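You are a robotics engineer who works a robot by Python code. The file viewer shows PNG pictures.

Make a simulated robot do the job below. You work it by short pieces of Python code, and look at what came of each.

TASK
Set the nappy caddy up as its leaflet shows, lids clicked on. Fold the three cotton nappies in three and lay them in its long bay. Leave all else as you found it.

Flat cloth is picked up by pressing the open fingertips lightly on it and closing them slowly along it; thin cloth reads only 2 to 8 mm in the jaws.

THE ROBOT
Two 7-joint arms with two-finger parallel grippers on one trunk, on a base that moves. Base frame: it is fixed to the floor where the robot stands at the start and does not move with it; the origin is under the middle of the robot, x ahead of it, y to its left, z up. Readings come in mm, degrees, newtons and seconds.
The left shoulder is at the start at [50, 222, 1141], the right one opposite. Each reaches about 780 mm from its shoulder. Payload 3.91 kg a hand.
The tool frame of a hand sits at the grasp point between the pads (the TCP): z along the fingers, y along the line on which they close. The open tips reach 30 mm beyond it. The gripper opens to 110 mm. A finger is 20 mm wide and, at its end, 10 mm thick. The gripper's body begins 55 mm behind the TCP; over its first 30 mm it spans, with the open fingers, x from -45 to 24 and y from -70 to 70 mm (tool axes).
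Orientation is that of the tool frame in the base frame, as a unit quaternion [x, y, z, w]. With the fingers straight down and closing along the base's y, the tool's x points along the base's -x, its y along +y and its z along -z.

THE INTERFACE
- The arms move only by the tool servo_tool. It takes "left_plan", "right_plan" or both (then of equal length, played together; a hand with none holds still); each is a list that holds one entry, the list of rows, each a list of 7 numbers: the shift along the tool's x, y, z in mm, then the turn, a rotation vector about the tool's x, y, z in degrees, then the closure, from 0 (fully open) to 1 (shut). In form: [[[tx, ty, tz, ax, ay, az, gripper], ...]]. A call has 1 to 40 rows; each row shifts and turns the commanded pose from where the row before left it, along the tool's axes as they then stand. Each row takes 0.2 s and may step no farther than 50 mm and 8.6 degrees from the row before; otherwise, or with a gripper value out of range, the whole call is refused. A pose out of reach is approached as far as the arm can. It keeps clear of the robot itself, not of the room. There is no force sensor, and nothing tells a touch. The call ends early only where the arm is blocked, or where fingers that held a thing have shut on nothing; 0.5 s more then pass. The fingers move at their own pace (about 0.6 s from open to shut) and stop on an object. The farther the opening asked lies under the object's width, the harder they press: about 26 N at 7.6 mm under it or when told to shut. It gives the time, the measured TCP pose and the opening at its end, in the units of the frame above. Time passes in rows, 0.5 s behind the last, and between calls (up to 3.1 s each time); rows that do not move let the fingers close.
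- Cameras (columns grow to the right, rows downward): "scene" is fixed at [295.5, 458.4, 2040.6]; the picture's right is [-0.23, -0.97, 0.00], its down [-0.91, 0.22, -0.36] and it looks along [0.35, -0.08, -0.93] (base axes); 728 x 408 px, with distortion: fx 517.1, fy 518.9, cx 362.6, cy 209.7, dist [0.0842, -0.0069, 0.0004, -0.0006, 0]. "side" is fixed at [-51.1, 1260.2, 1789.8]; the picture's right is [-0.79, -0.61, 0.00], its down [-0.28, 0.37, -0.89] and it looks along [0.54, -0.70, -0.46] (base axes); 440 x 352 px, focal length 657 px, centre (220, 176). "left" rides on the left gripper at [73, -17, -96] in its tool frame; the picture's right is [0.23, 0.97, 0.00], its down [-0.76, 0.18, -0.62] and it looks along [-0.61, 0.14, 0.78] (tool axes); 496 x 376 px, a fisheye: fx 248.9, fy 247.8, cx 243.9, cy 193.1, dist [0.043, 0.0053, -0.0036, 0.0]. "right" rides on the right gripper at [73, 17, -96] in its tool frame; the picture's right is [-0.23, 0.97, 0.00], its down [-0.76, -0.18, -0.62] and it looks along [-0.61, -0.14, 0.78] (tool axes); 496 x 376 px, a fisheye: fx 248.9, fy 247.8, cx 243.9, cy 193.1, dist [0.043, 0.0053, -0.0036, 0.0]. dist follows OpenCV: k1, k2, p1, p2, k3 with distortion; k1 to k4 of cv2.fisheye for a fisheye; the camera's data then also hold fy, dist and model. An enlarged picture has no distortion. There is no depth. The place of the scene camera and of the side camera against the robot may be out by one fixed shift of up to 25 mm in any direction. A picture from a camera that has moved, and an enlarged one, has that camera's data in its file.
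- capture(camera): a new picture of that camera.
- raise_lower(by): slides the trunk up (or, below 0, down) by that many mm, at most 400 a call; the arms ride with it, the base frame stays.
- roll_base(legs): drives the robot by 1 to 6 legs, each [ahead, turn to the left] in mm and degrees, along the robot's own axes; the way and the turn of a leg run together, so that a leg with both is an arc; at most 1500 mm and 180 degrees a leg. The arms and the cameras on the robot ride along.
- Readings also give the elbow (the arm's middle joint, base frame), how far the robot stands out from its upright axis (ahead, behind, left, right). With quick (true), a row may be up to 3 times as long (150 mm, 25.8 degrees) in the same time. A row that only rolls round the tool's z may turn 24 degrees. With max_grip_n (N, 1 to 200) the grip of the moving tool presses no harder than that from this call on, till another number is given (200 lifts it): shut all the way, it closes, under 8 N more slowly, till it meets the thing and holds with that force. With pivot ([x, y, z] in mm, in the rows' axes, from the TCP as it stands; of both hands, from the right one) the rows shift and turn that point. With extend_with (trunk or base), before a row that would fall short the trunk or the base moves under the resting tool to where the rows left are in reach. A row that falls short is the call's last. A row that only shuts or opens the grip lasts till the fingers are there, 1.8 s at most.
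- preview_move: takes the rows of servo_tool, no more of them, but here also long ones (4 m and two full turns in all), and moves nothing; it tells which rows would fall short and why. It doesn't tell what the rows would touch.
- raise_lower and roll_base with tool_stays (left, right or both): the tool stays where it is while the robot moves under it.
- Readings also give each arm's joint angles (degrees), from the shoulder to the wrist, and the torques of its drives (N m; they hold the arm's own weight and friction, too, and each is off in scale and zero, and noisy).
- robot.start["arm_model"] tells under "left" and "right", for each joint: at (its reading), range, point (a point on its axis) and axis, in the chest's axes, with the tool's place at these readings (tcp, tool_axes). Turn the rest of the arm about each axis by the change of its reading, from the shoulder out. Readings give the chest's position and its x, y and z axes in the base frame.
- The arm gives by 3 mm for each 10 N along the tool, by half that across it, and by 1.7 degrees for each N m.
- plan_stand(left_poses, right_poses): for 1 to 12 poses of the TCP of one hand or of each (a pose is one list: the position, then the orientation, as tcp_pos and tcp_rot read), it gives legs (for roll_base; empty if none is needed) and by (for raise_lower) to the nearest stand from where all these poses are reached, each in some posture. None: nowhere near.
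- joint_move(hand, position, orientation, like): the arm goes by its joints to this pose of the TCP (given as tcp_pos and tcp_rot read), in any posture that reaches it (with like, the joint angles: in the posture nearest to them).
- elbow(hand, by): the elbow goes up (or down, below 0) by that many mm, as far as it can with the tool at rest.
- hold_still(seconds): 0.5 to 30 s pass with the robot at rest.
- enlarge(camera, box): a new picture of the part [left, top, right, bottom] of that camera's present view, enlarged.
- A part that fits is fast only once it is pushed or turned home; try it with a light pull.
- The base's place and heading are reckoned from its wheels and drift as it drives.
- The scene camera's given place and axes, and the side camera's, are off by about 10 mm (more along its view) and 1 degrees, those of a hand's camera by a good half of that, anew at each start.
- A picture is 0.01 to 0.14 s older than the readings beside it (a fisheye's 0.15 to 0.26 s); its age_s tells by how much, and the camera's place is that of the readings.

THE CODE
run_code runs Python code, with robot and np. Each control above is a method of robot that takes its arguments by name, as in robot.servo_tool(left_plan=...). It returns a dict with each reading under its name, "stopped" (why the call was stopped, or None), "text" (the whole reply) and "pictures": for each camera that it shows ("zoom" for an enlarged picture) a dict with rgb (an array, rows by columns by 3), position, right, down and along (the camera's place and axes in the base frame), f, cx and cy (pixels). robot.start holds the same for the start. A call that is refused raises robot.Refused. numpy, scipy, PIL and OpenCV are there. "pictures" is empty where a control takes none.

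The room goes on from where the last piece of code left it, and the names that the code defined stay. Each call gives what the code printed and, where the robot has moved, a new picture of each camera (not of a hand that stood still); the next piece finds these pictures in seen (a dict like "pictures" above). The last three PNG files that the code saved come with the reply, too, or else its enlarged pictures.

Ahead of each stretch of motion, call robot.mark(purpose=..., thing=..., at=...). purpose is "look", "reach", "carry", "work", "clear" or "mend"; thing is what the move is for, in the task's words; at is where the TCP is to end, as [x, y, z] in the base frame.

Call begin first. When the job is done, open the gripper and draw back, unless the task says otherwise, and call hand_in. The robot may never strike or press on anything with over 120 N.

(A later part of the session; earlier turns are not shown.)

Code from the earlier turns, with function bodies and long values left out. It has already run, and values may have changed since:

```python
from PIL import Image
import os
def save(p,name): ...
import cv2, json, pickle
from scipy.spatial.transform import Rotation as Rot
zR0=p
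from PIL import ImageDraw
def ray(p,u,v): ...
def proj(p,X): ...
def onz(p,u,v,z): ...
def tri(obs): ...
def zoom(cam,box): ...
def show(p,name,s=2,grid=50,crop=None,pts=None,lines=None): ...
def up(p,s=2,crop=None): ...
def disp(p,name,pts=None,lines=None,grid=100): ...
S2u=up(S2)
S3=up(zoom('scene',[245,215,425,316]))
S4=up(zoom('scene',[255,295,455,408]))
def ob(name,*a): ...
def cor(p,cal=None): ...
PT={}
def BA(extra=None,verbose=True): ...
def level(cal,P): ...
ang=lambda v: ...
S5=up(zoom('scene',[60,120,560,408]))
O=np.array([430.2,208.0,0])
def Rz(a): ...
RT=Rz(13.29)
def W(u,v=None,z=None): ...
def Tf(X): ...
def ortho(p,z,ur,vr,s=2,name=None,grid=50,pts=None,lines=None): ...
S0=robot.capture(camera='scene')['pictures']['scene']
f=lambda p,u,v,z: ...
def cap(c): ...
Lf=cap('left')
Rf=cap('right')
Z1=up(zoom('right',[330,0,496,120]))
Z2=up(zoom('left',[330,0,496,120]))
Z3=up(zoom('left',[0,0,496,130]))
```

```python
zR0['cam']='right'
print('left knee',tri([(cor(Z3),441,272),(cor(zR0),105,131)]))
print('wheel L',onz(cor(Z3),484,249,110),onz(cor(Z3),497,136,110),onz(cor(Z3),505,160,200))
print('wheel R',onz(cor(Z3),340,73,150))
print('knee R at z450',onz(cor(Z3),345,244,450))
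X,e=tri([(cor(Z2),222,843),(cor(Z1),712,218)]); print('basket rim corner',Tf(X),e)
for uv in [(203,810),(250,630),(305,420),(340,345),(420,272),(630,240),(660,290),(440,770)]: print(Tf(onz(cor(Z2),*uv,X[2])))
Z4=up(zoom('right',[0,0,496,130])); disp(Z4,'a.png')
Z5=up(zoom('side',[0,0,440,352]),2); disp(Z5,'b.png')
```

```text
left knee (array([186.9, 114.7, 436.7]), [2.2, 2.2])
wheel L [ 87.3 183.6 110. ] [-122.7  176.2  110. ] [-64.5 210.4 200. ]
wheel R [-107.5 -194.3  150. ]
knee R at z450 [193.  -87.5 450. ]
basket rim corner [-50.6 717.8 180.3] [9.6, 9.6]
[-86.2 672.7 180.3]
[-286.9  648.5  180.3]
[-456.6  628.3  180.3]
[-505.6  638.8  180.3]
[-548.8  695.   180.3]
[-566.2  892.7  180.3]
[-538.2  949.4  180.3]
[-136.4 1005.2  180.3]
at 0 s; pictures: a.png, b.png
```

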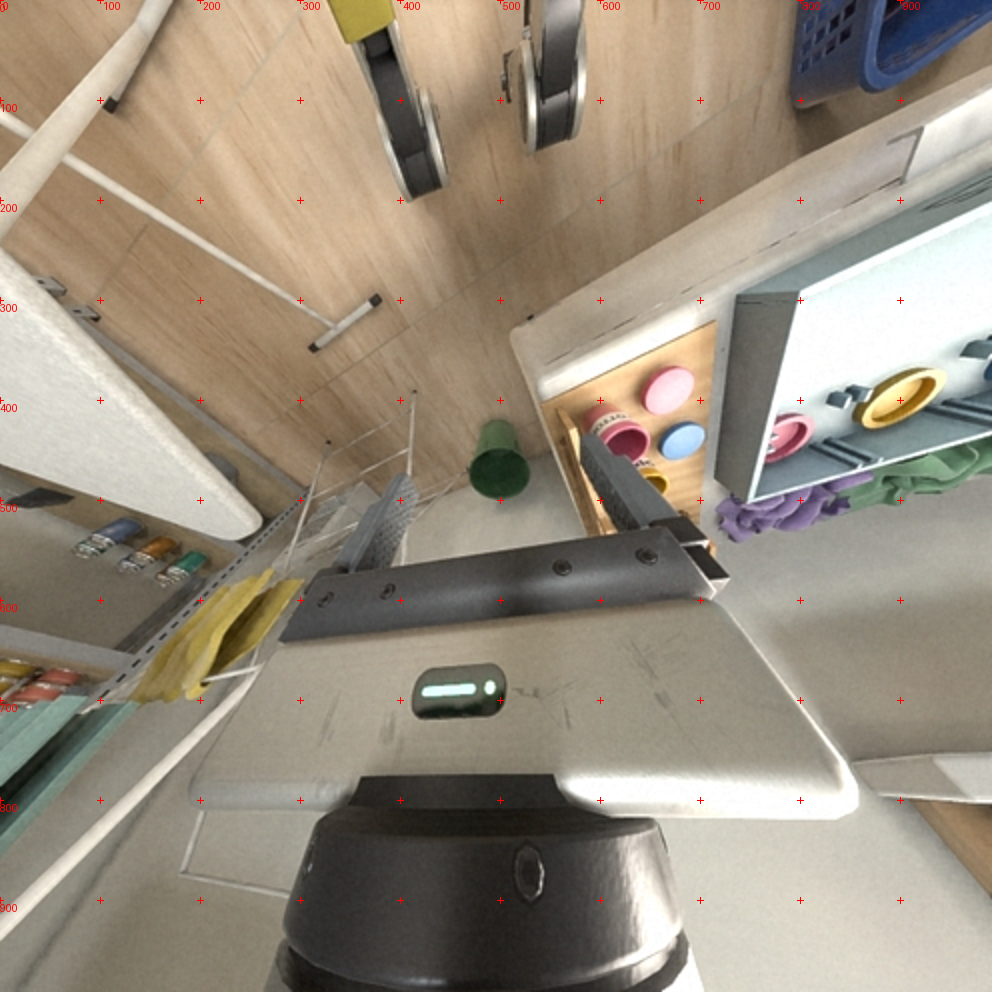

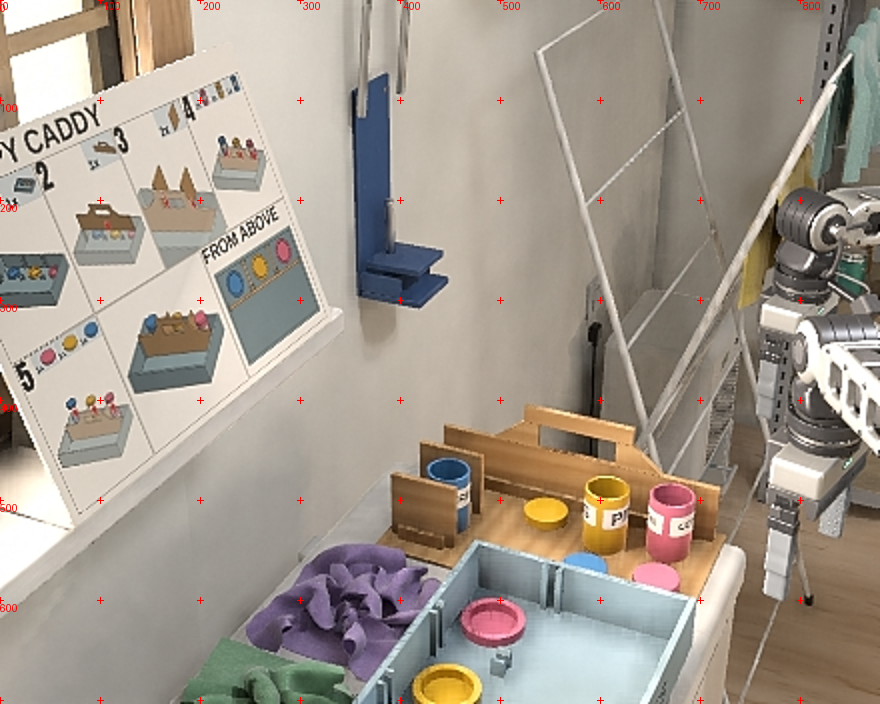

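```python
S6=up(zoom('scene',[280,50,440,170])); disp(S6,'a.png')
Z6=up(zoom('left',[0,0,200,60])); disp(Z6,'b.png'); print(Z6['f'],Z6['cx'],Z6['cy'])
D2=up(zoom('side',[100,110,240,222]),3); disp(D2,'c.png')
```

```text
508.8 1090.4 1090.4
at 0 s; pictures: a.png, b.png, c.png
```

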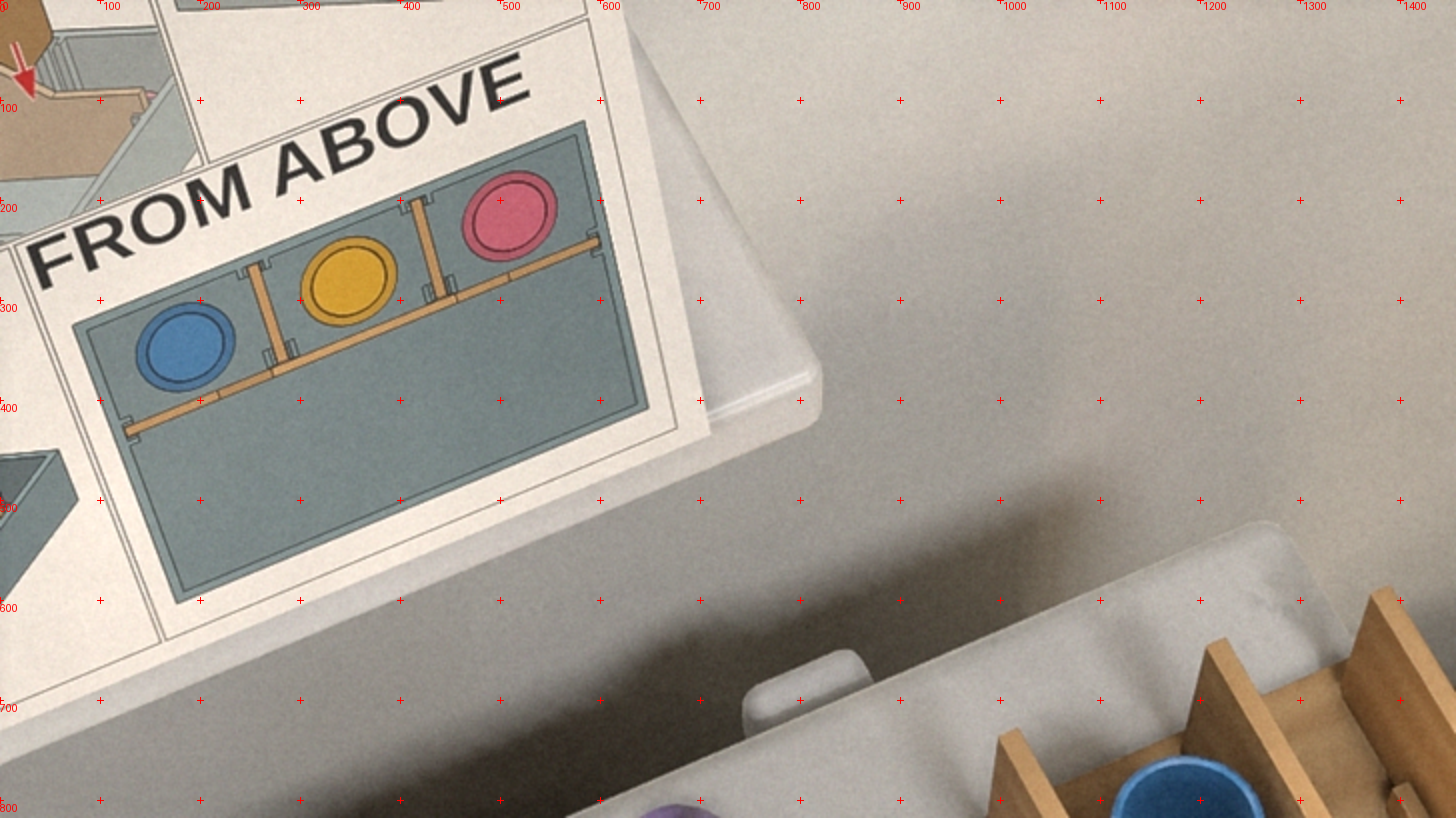

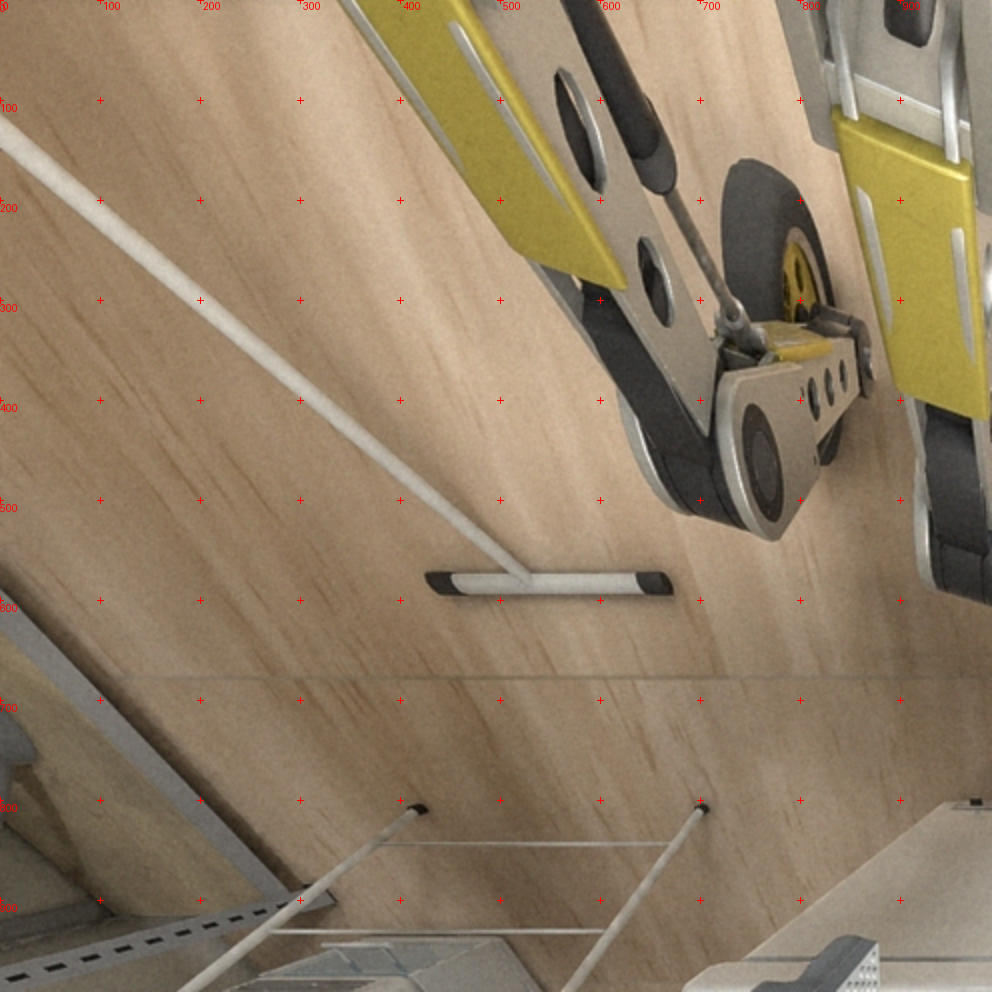

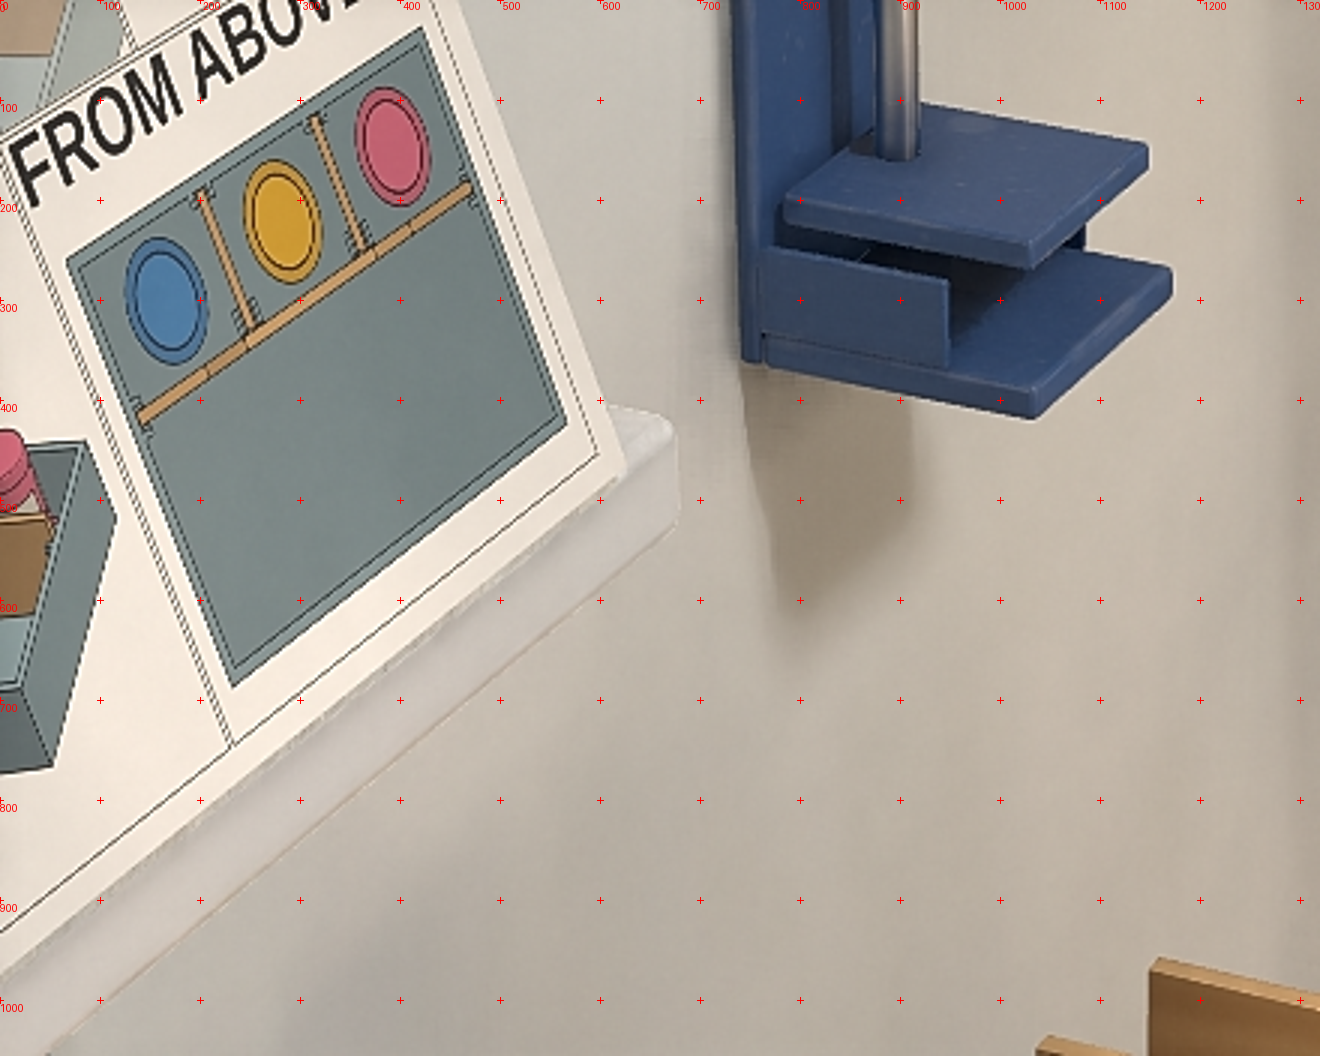

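```python
X,e=tri([(cor(S6),677,428),(cor(D2),598,455)]); print('leaflet corner',Tf(X),e)
X,e=tri([(cor(S6),818,370),(cor(D2),672,428)]); print('sill corner',Tf(X),e)
X,e=tri([(cor(S6),585,121),(cor(D2),423,28)]); print('leaflet mid',Tf(X),e)
AM=robot.start['arm_model']
def fk(hand,q):
    m=AM[hand]; Rm=np.eye(3); t=np.zeros(3); pts=[]; axs=[]
    for i in range(7):
        p=np.array(m['point'][i]); a=np.array(m['axis'][i]); a=a/np.linalg.norm(a)
        pts.append(Rm@p+t); axs.append(Rm@a)
        Ri=Rot.from_rotvec(a*np.radians(q[i]-m['at'][i])).as_matrix()
        t=t+Rm@(p-Ri@p); Rm=Rm@Ri
    return Rm@np.array(m['tcp'])+t, Rm@np.array(m['tool_axes']).T, np.array(pts), np.array(axs)
def ik(hand,pos,Rm,q0,it=60):
    q=np.array(q0,float); rg=np.array(AM[hand]['range'])
    for k in range(it):
        p,Rc,pts,axs=fk(hand,q)
        e=np.r_[pos-p,200*Rot.from_matrix(Rm@Rc.T).as_rotvec()]
        if np.linalg.norm(e)<.2: break
        J=np.vstack([np.cross(axs,p-pts).T,200*axs.T])
        w=np.ones(7)
        for _ in range(3):
            Jw=J*w; dq=np.degrees(w*(Jw.T@np.linalg.solve(Jw@Jw.T+100*np.eye(6),e)))
            bad=((q>=rg[:,1]-1.01)&(dq>0))|((q<=rg[:,0]+1.01)&(dq<0))
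            if not bad.any(): break
            w[bad]=0
        dq*=min(1,15/np.abs(dq).max()); q=np.clip(q+dq,rg[:,0]+1,rg[:,1]-1)
    return q,np.linalg.norm(e)
R0=np.diag([-1.,1,-1])
def ori(yaw,tilt=0,tdir=0):
    # table frame; tilt: fingers lean toward the direction tdir (0=+u, 90=+v)
    ax=np.array([np.sin(np.radians(tdir)),-np.cos(np.radians(tdir)),0])
    return Rot.from_rotvec(ax*np.radians(tilt)).as_matrix()@Rz(yaw)@R0
rng=np.random.default_rng(0)
def reach(hand,stand,pos,Rm,n=10):
    su,sv,h,zc=stand; Rs=Rz(h); p=Rs.T@(np.array(pos)-[su,sv,zc]); Rr=Rs.T@Rm; rg=np.array(AM[hand]['range']); best=None
    for i in range(n):
        q0=np.array([40,50,-50,70,-60,70,0.]) if hand=='right' else np.array([40,50,50,70,-60,70,0.])
        q0=q0+rng.normal(0,40,7)*(i>0)
        q,e=ik(hand,p,Rr,np.clip(q0,rg[:,0]+2,rg[:,1]-2))
        mg=np.minimum(q-rg[:,0],rg[:,1]-q).min()
        sc=(e<1,mg if e<1 else -e)
        if best is None or sc>best[0]: best=(sc,q,e)
    return best
st=(-255,350,12,1180)
for nm,hand,pos,o in [('L pick','right',(205,-198,995),ori(-180)),('L put','right',(160,188,995),ori(-90)),('A','right',(364,-52,950),ori(180,15)),('B','right',(364,-132,950),ori(180,15)),('Aput','right',(225,249,950),ori(180,15)),
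   ('potB','right',(332,-93,945),ori(180)),('potP','right',(71,-153,945),ori(180)),('ringB','right',(205,310,945),ori(180)),('lidY','right',(225,-150,885),ori(180)),('clothL','left',(280,690,878),ori(90)),('clothR','right',(280,420,878),ori(-90)),('bayR','right',(80,50,890),ori(-90)),('bayL','left',(80,330,890),ori(90))]:
    b=reach(hand,st,pos,o); print(nm,b[1],round(b[2],1))
```

```text
leaflet corner [ 403.4   59.  1189.3] [0.5, 0.5]
sill corner [ 411.3   11.9 1174.3] [0.1, 0.1]
leaflet mid [ 438.4   65.5 1287.3] [0.6, 0.6]
L pick [ -4.1  97.6  -5.9  71.3 -79.5  83.1  -7.5] 0.1
L put [ 106.    62.  -107.6  121.1  -85.4   83.2  -20.3] 0.0
A [ 76.5  65.8 -78.6  65.1 -97.5  72.1  11.3] 0.0
B [ 86.   65.6 -94.7  48.4 -84.2  67.8  -5.8] 0.0
Aput [  84.    49.9  -91.9  113.4 -110.8   82.1   77.4] 0.0
potB [ 84.5  62.1 -90.9  50.1 -88.3  84.   -0.1] 0.0
potP [ 82.3 116.  -94.3 107.7 -90.2  78.3   3.6] 0.2
ringB [  91.4   36.3 -100.2  100.9  -90.7   80.6   76.6] 0.0
lidY [ 57.4  83.4 -73.7  72.9 -88.7  73.6   0.8] 0.2
clothL [  67.5   19.7  -60.5   45.6 -119.8   89.6  -81.5] 0.0
clothR [  76.3    8.7  -88.6   58.  -101.2   82.3  -28.2] 0.0
bayR [  33.6   95.5  -60.1  131.7 -104.7   67.5  -37.5] 0.0
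bayL [  52.4   -3.1  -73.5   94.7 -128.   107.7  -16. ] 0.0
at 0 s; pictures: none, as the robot has not moved
```

```python
# finger tip pictures for hand-camera calibration (no motion)
FT={}
for c,b in [('left',[95,105,185,195]),('left',[290,140,380,230]),('right',[105,150,195,240]),('right',[300,110,390,200])]:
    FT[(c,b[0])]=up(zoom(c,b))
Image.fromarray(np.vstack([np.hstack([FT[k]['rgb'][::2,::2] for k in list(FT)[:2]]),np.hstack([FT[k]['rgb'][::2,::2] for k in list(FT)[2:]])])).save('a.png')
ST0={k:robot.start[k] for k in robot.start if k not in('pictures','text','arm_model')}
goal=np.array([-245,338.]); hg=8.; rad=180.; s0=Tf([-1.1,1.1,0])[:2]; h0=-13.29-0.1
h=77
for i in range(20):
    d=goal-rad*np.array([np.sin(np.radians(h))-np.sin(np.radians(hg)),np.cos(np.radians(hg))-np.cos(np.radians(h))])-s0; h=ang(d)
legs=[[0,h-h0],[np.linalg.norm(d),0],[rad*np.radians(h-hg),hg-h]]; legs=[[float(round(a,1)),float(round(b,1))] for a,b in legs]; print(legs)
robot.mark(purpose='reach',thing='long divider of the nappy caddy',at=W(205,-198,995).tolist())
r=robot.raise_lower(by=50); print(r['text'])
Z7=up(zoom('left',[0,0,496,130])); disp(Z7,'b.png')
Z8=up(zoom('right',[0,0,496,130])); disp(Z8,'c.png')
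```

```text
[[0.0, 90.0], [312.1, 0.0], [215.6, -68.6]]
time: 1.2
left_tcp_pos: [297.9, 272.0, 1135.7]
left_tcp_rot: [0.0, 1.0, 0.0, -0.001]
left_finger_gap: 110.2
left_joint angles: [-8.2, 121.4, 27.8, 129.3, -55.0, 83.2, -132.8]
left_joint torques: [5.79, 6.78, 4.14, -3.3, 0.12, 0.12, -0.07]
left_elbow: [91.0, 471.0, 1349.0]
right_tcp_pos: [459.8, -54.0, 1114.5]
right_tcp_rot: [0.0, 1.0, 0.0, 0.0]
right_finger_gap: 110.2
right_joint angles: [105.0, 20.3, -89.1, 85.4, -76.4, 97.1, -114.0]
right_joint torques: [13.81, -1.71, 6.13, -3.92, 0.1, 0.2, 0.09]
right_elbow: [326.0, -307.0, 1264.0]
trunk travel left (down, up): [-433.0, 50.0]
robot x, y, heading: [-1.1, 1.1, -0.1]
stands out: [500.0, 290.0, 540.0, 370.0]
chest position: [0.1, 0.0, 1189.9]
chest axes: [[1.0, 0.0, -0.0001], [0.0, 1.0, 0.0], [0.0001, 0.0, 1.0]]
at 1 s; pictures: scene, right, left, side, a.png, b.png, c.png
```

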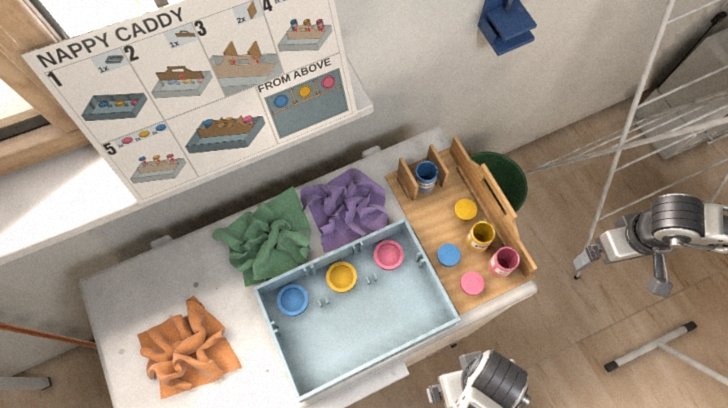

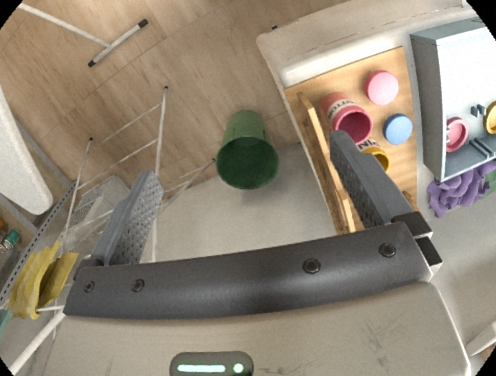

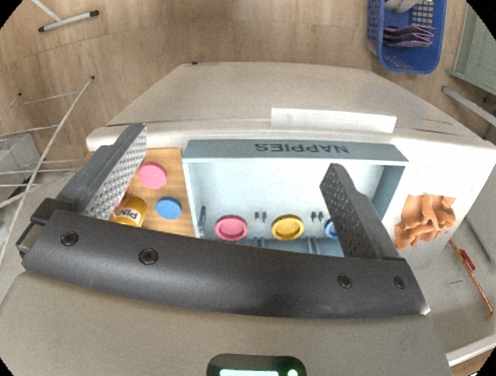

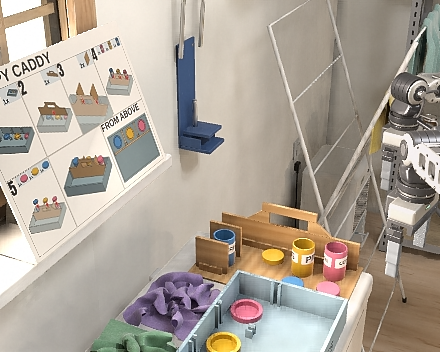

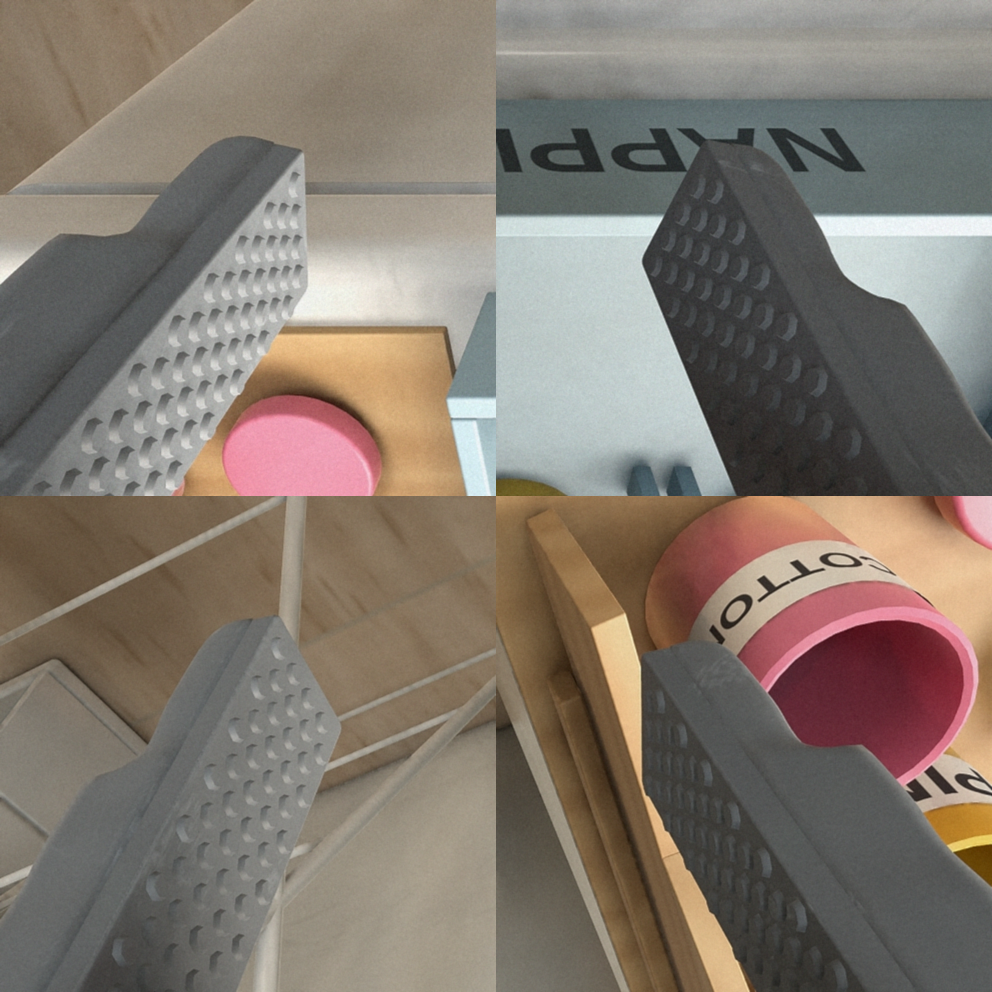

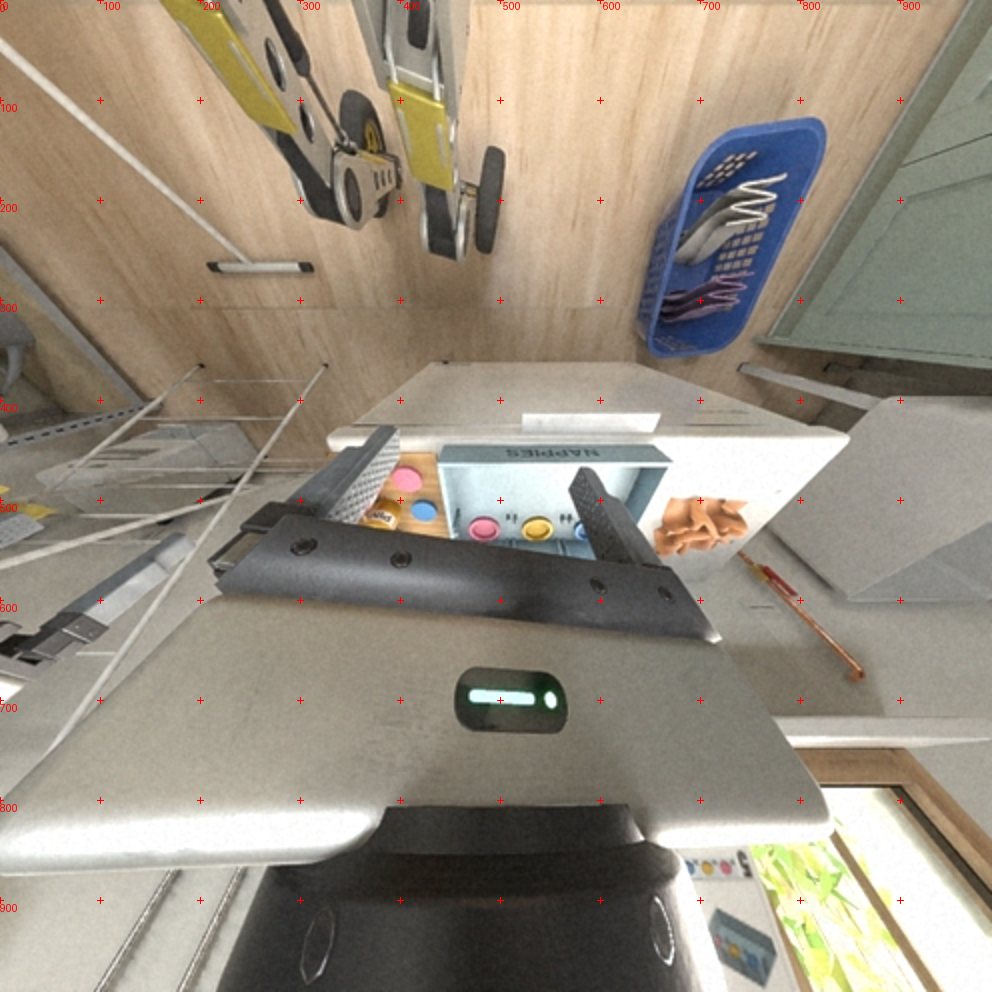

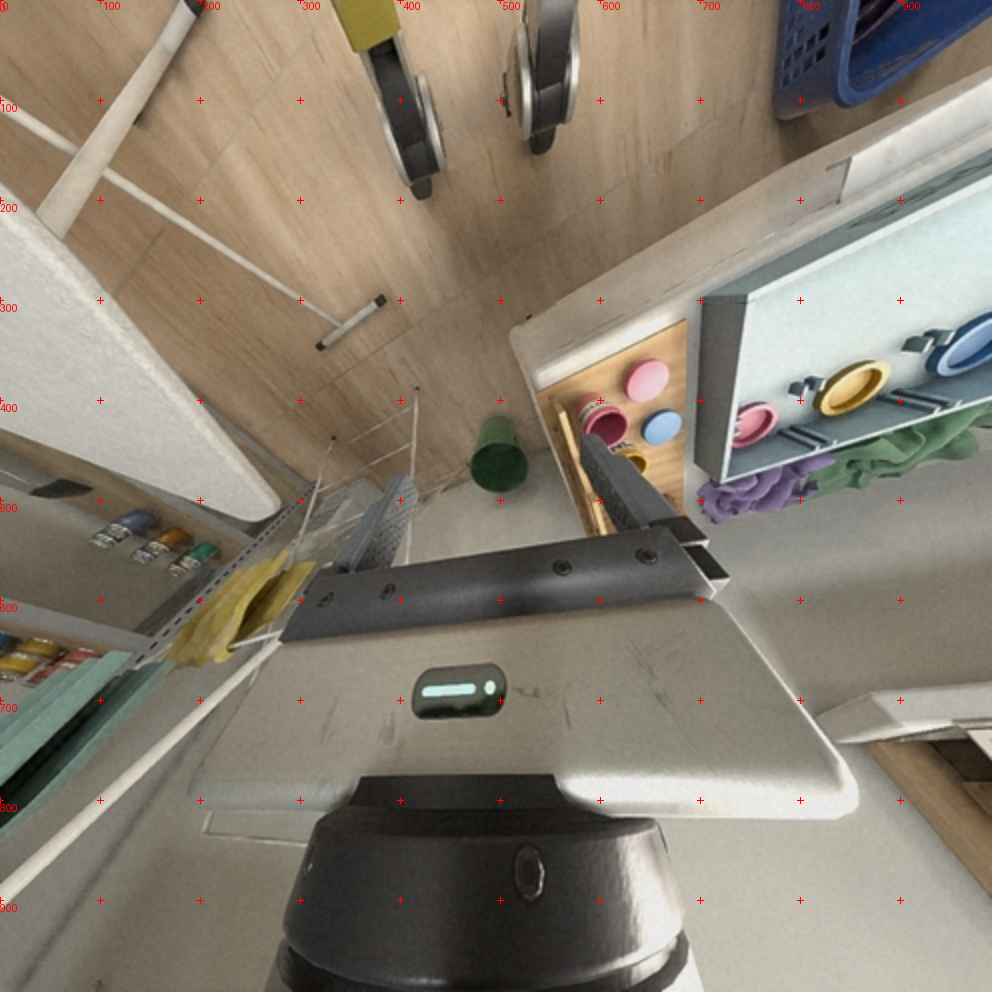

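```python
print('left knee',tri([(cor(Z7),445,257),(cor(Z8),545,123)]))
def pose(r,h): return np.array(r[h+'_tcp_pos'],float),Rot.from_quat(r[h+'_tcp_rot']).as_matrix()
TIP=[('left',95,-1,(304,152),(307,285)),('left',290,1,(211,141),(146,262)),('right',105,-1,(278,120),(342,228)),('right',300,1,(146,161),(148,289))]
for c,k,sg,a,b in TIP:
    p0,Rm=pose(robot.start,c); q=cor(FT[(c,k)])
    for uv in (a,b):
        o,d=ray(q,uv[0]*2,uv[1]*2); o=Rm.T@(o-p0); d=Rm.T@d
        print(c,sg,o+d*(30-o[2])/d[2],o)
r=robot.roll_base(legs=legs); print(r['text']); last=r
```

```text
left knee (array([154.2, 114.8, 459.4]), [5.5, 5.5])
left -1 [  9.1 -56.9  30. ] [ 71.3 -16.2 -93.8]
left -1 [ -9.2 -57.   30. ] [ 71.3 -16.2 -93.8]
left 1 [ 9.7 52.3 30. ] [ 71.3 -16.2 -93.8]
left 1 [-9.3 52.4 30. ] [ 71.3 -16.2 -93.8]
right -1 [  5.6 -60.   30. ] [  75.    17.1 -100.1]
right -1 [-13.2 -59.6  30. ] [  75.    17.1 -100.1]
right 1 [ 5.6 52.5 30. ] [  75.    17.1 -100.1]
right 1 [-13.5  52.7  30. ] [  75.    17.1 -100.1]
time: 13.9
left_tcp_pos: [122.2, 841.2, 1136.4]
left_tcp_rot: [-0.34, 0.94, 0.0, 0.0]
left_finger_gap: 110.2
left_joint angles: [-8.1, 121.4, 27.8, 129.3, -55.0, 83.3, -132.8]
left_joint torques: [5.31, 6.52, 4.08, -3.02, 0.02, 0.04, -0.03]
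left_elbow: [-165.0, 862.0, 1349.0]
right_tcp_pos: [455.3, 694.3, 1115.3]
right_tcp_rot: [-0.34, 0.94, 0.0, 0.0]
right_finger_gap: 110.2
right_joint angles: [105.0, 20.3, -89.0, 85.4, -76.4, 97.2, -114.0]
right_joint torques: [13.37, -1.17, 6.41, -4.09, 0.05, 0.07, 0.1]
right_elbow: [514.0, 415.0, 1264.0]
trunk travel left (down, up): [-432.0, 51.0]
robot x, y, heading: [67.3, 441.5, 39.7]
stands out: [500.0, 290.0, 540.0, 370.0]
chest position: [67.5, 441.7, 1190.0]
chest axes: [[0.7685, 0.6399, 0.0], [-0.6399, 0.7685, 0.0], [0.0, 0.0, 1.0]]
stopped in leg 3: the robot was blocked (the scanner: something stands in the base's way); the commanded pose is now the measured one
at 14 s; pictures: scene, right, left, side
```

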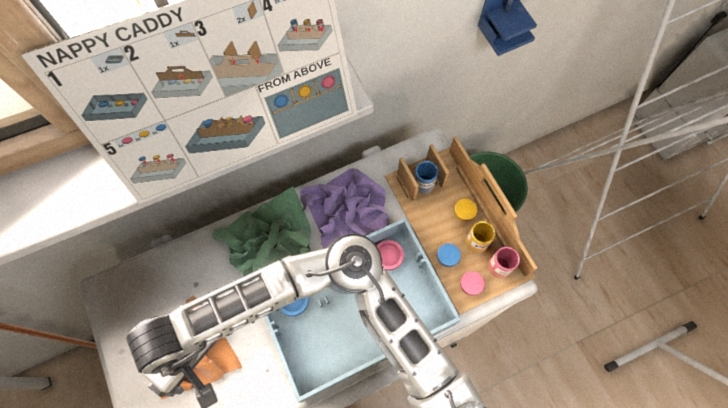

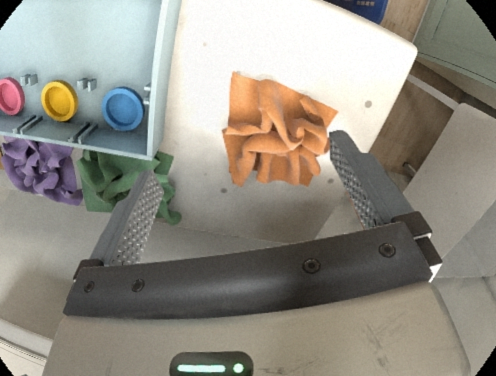

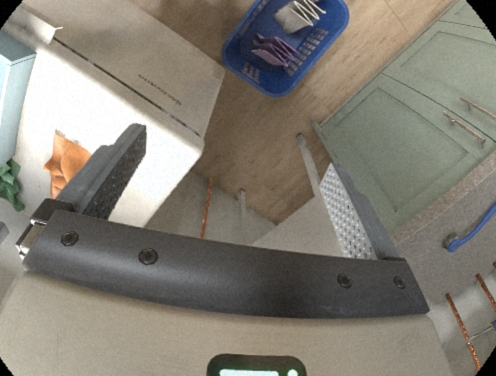

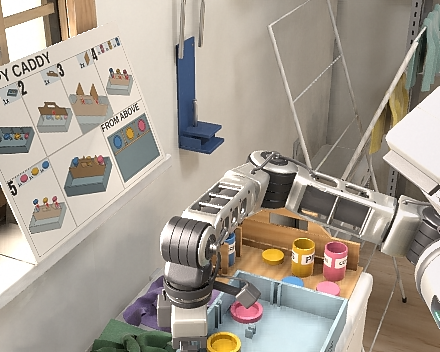

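```python
print(Tf([67.3,441.5,0]),39.7-13.29)
Z9=up(zoom('left',[0,0,496,130])); disp(Z9,'a.png')
Z10=up(zoom('right',[0,0,496,130])); disp(Z10,'b.png')
Z11=up(zoom('left',[0,0,260,80])); disp(Z11,'c.png')
```

```text
[-299.5  310.7    0. ] 26.410000000000004
at 14 s; pictures: a.png, b.png, c.png
```

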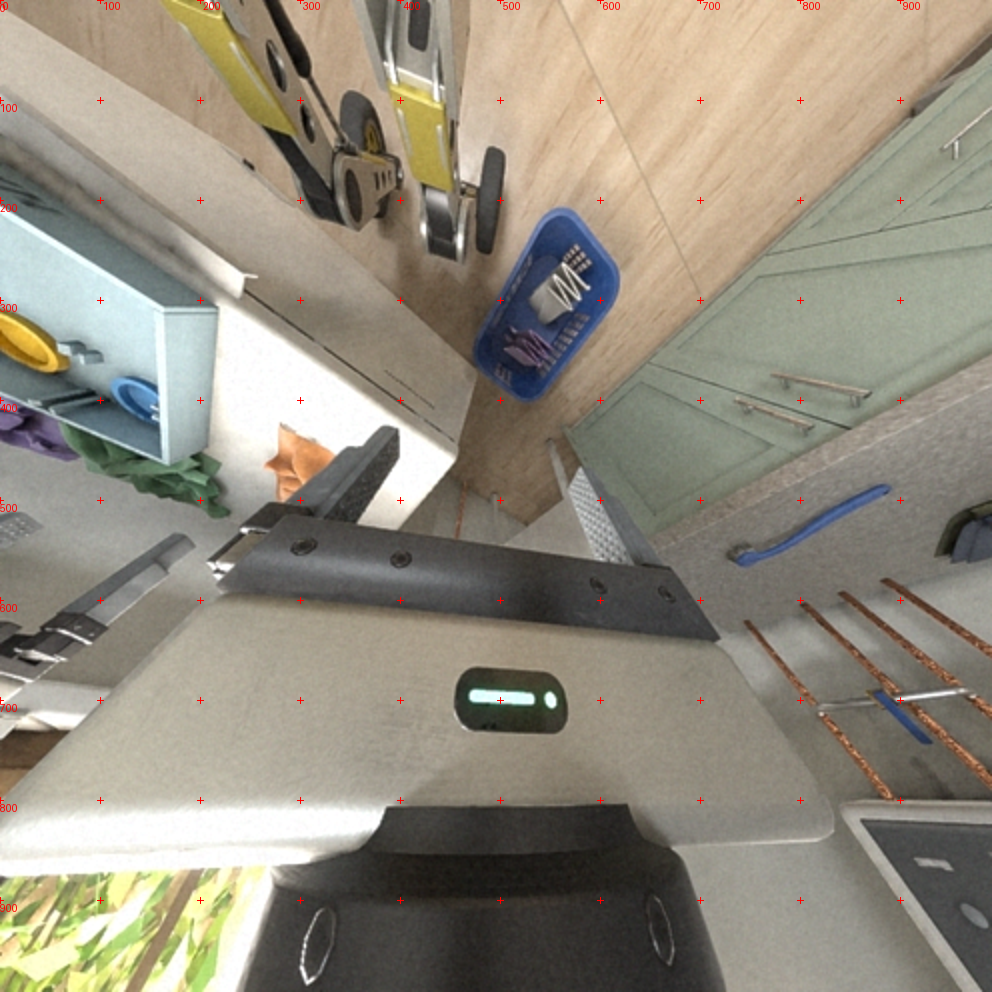

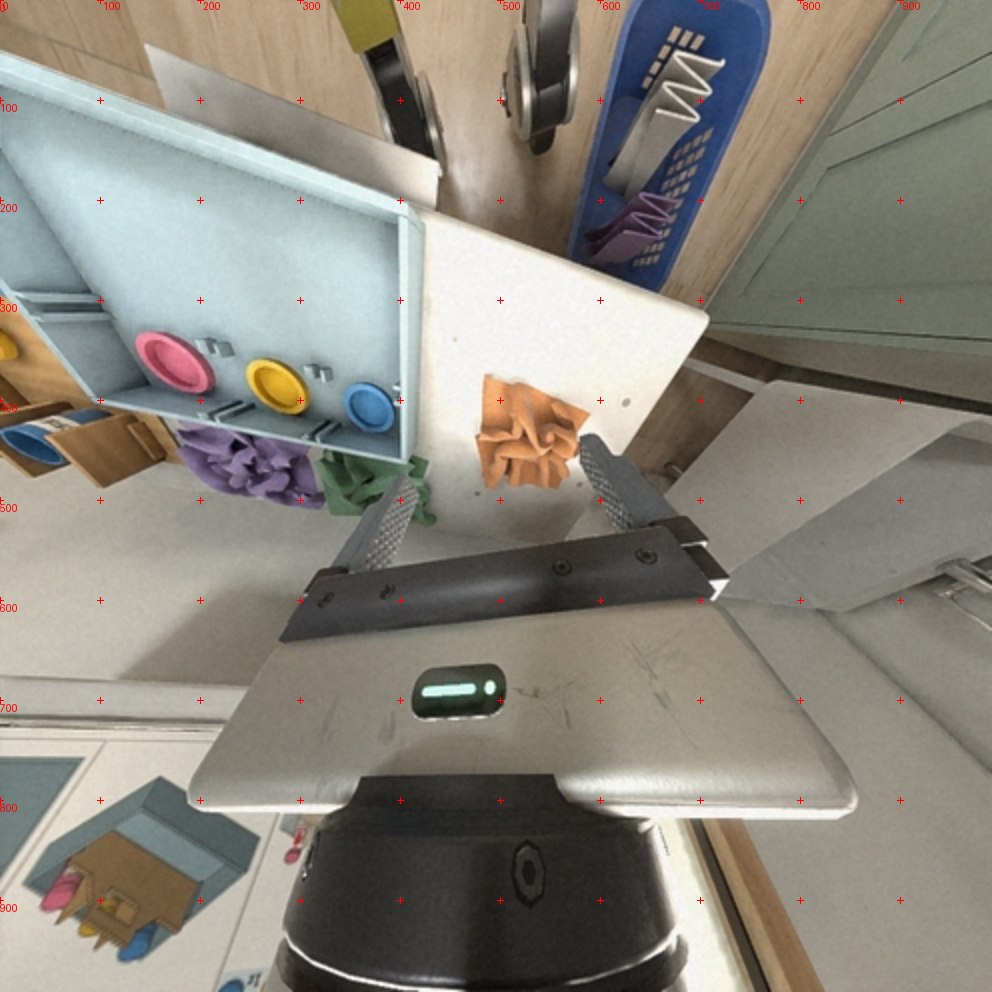

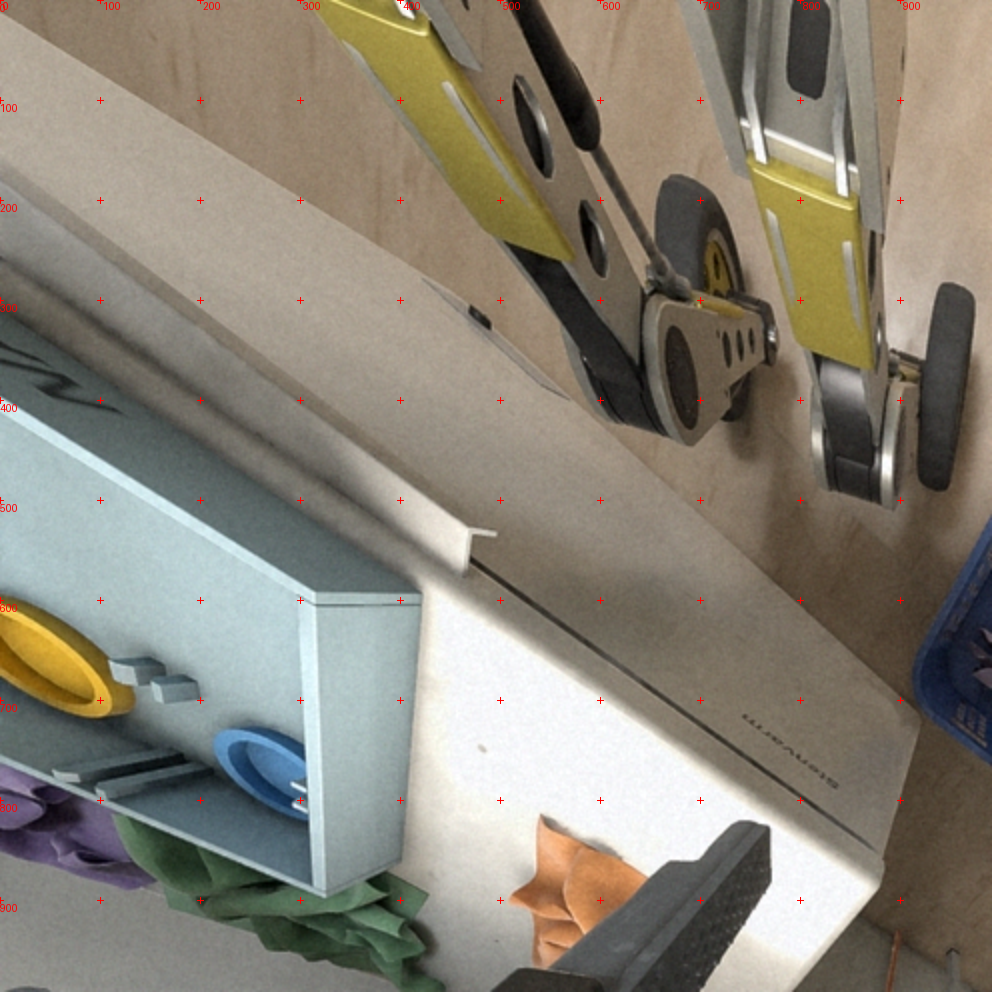

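```python
R3=up(zoom('right',[20,30,190,200])); disp(R3,'a.png')
R4=up(zoom('right',[0,0,200,120])); disp(R4,'b.png')
R5=up(zoom('right',[200,50,400,210])); disp(R5,'c.png')
```

```text
at 14 s; pictures: a.png, b.png, c.png
```

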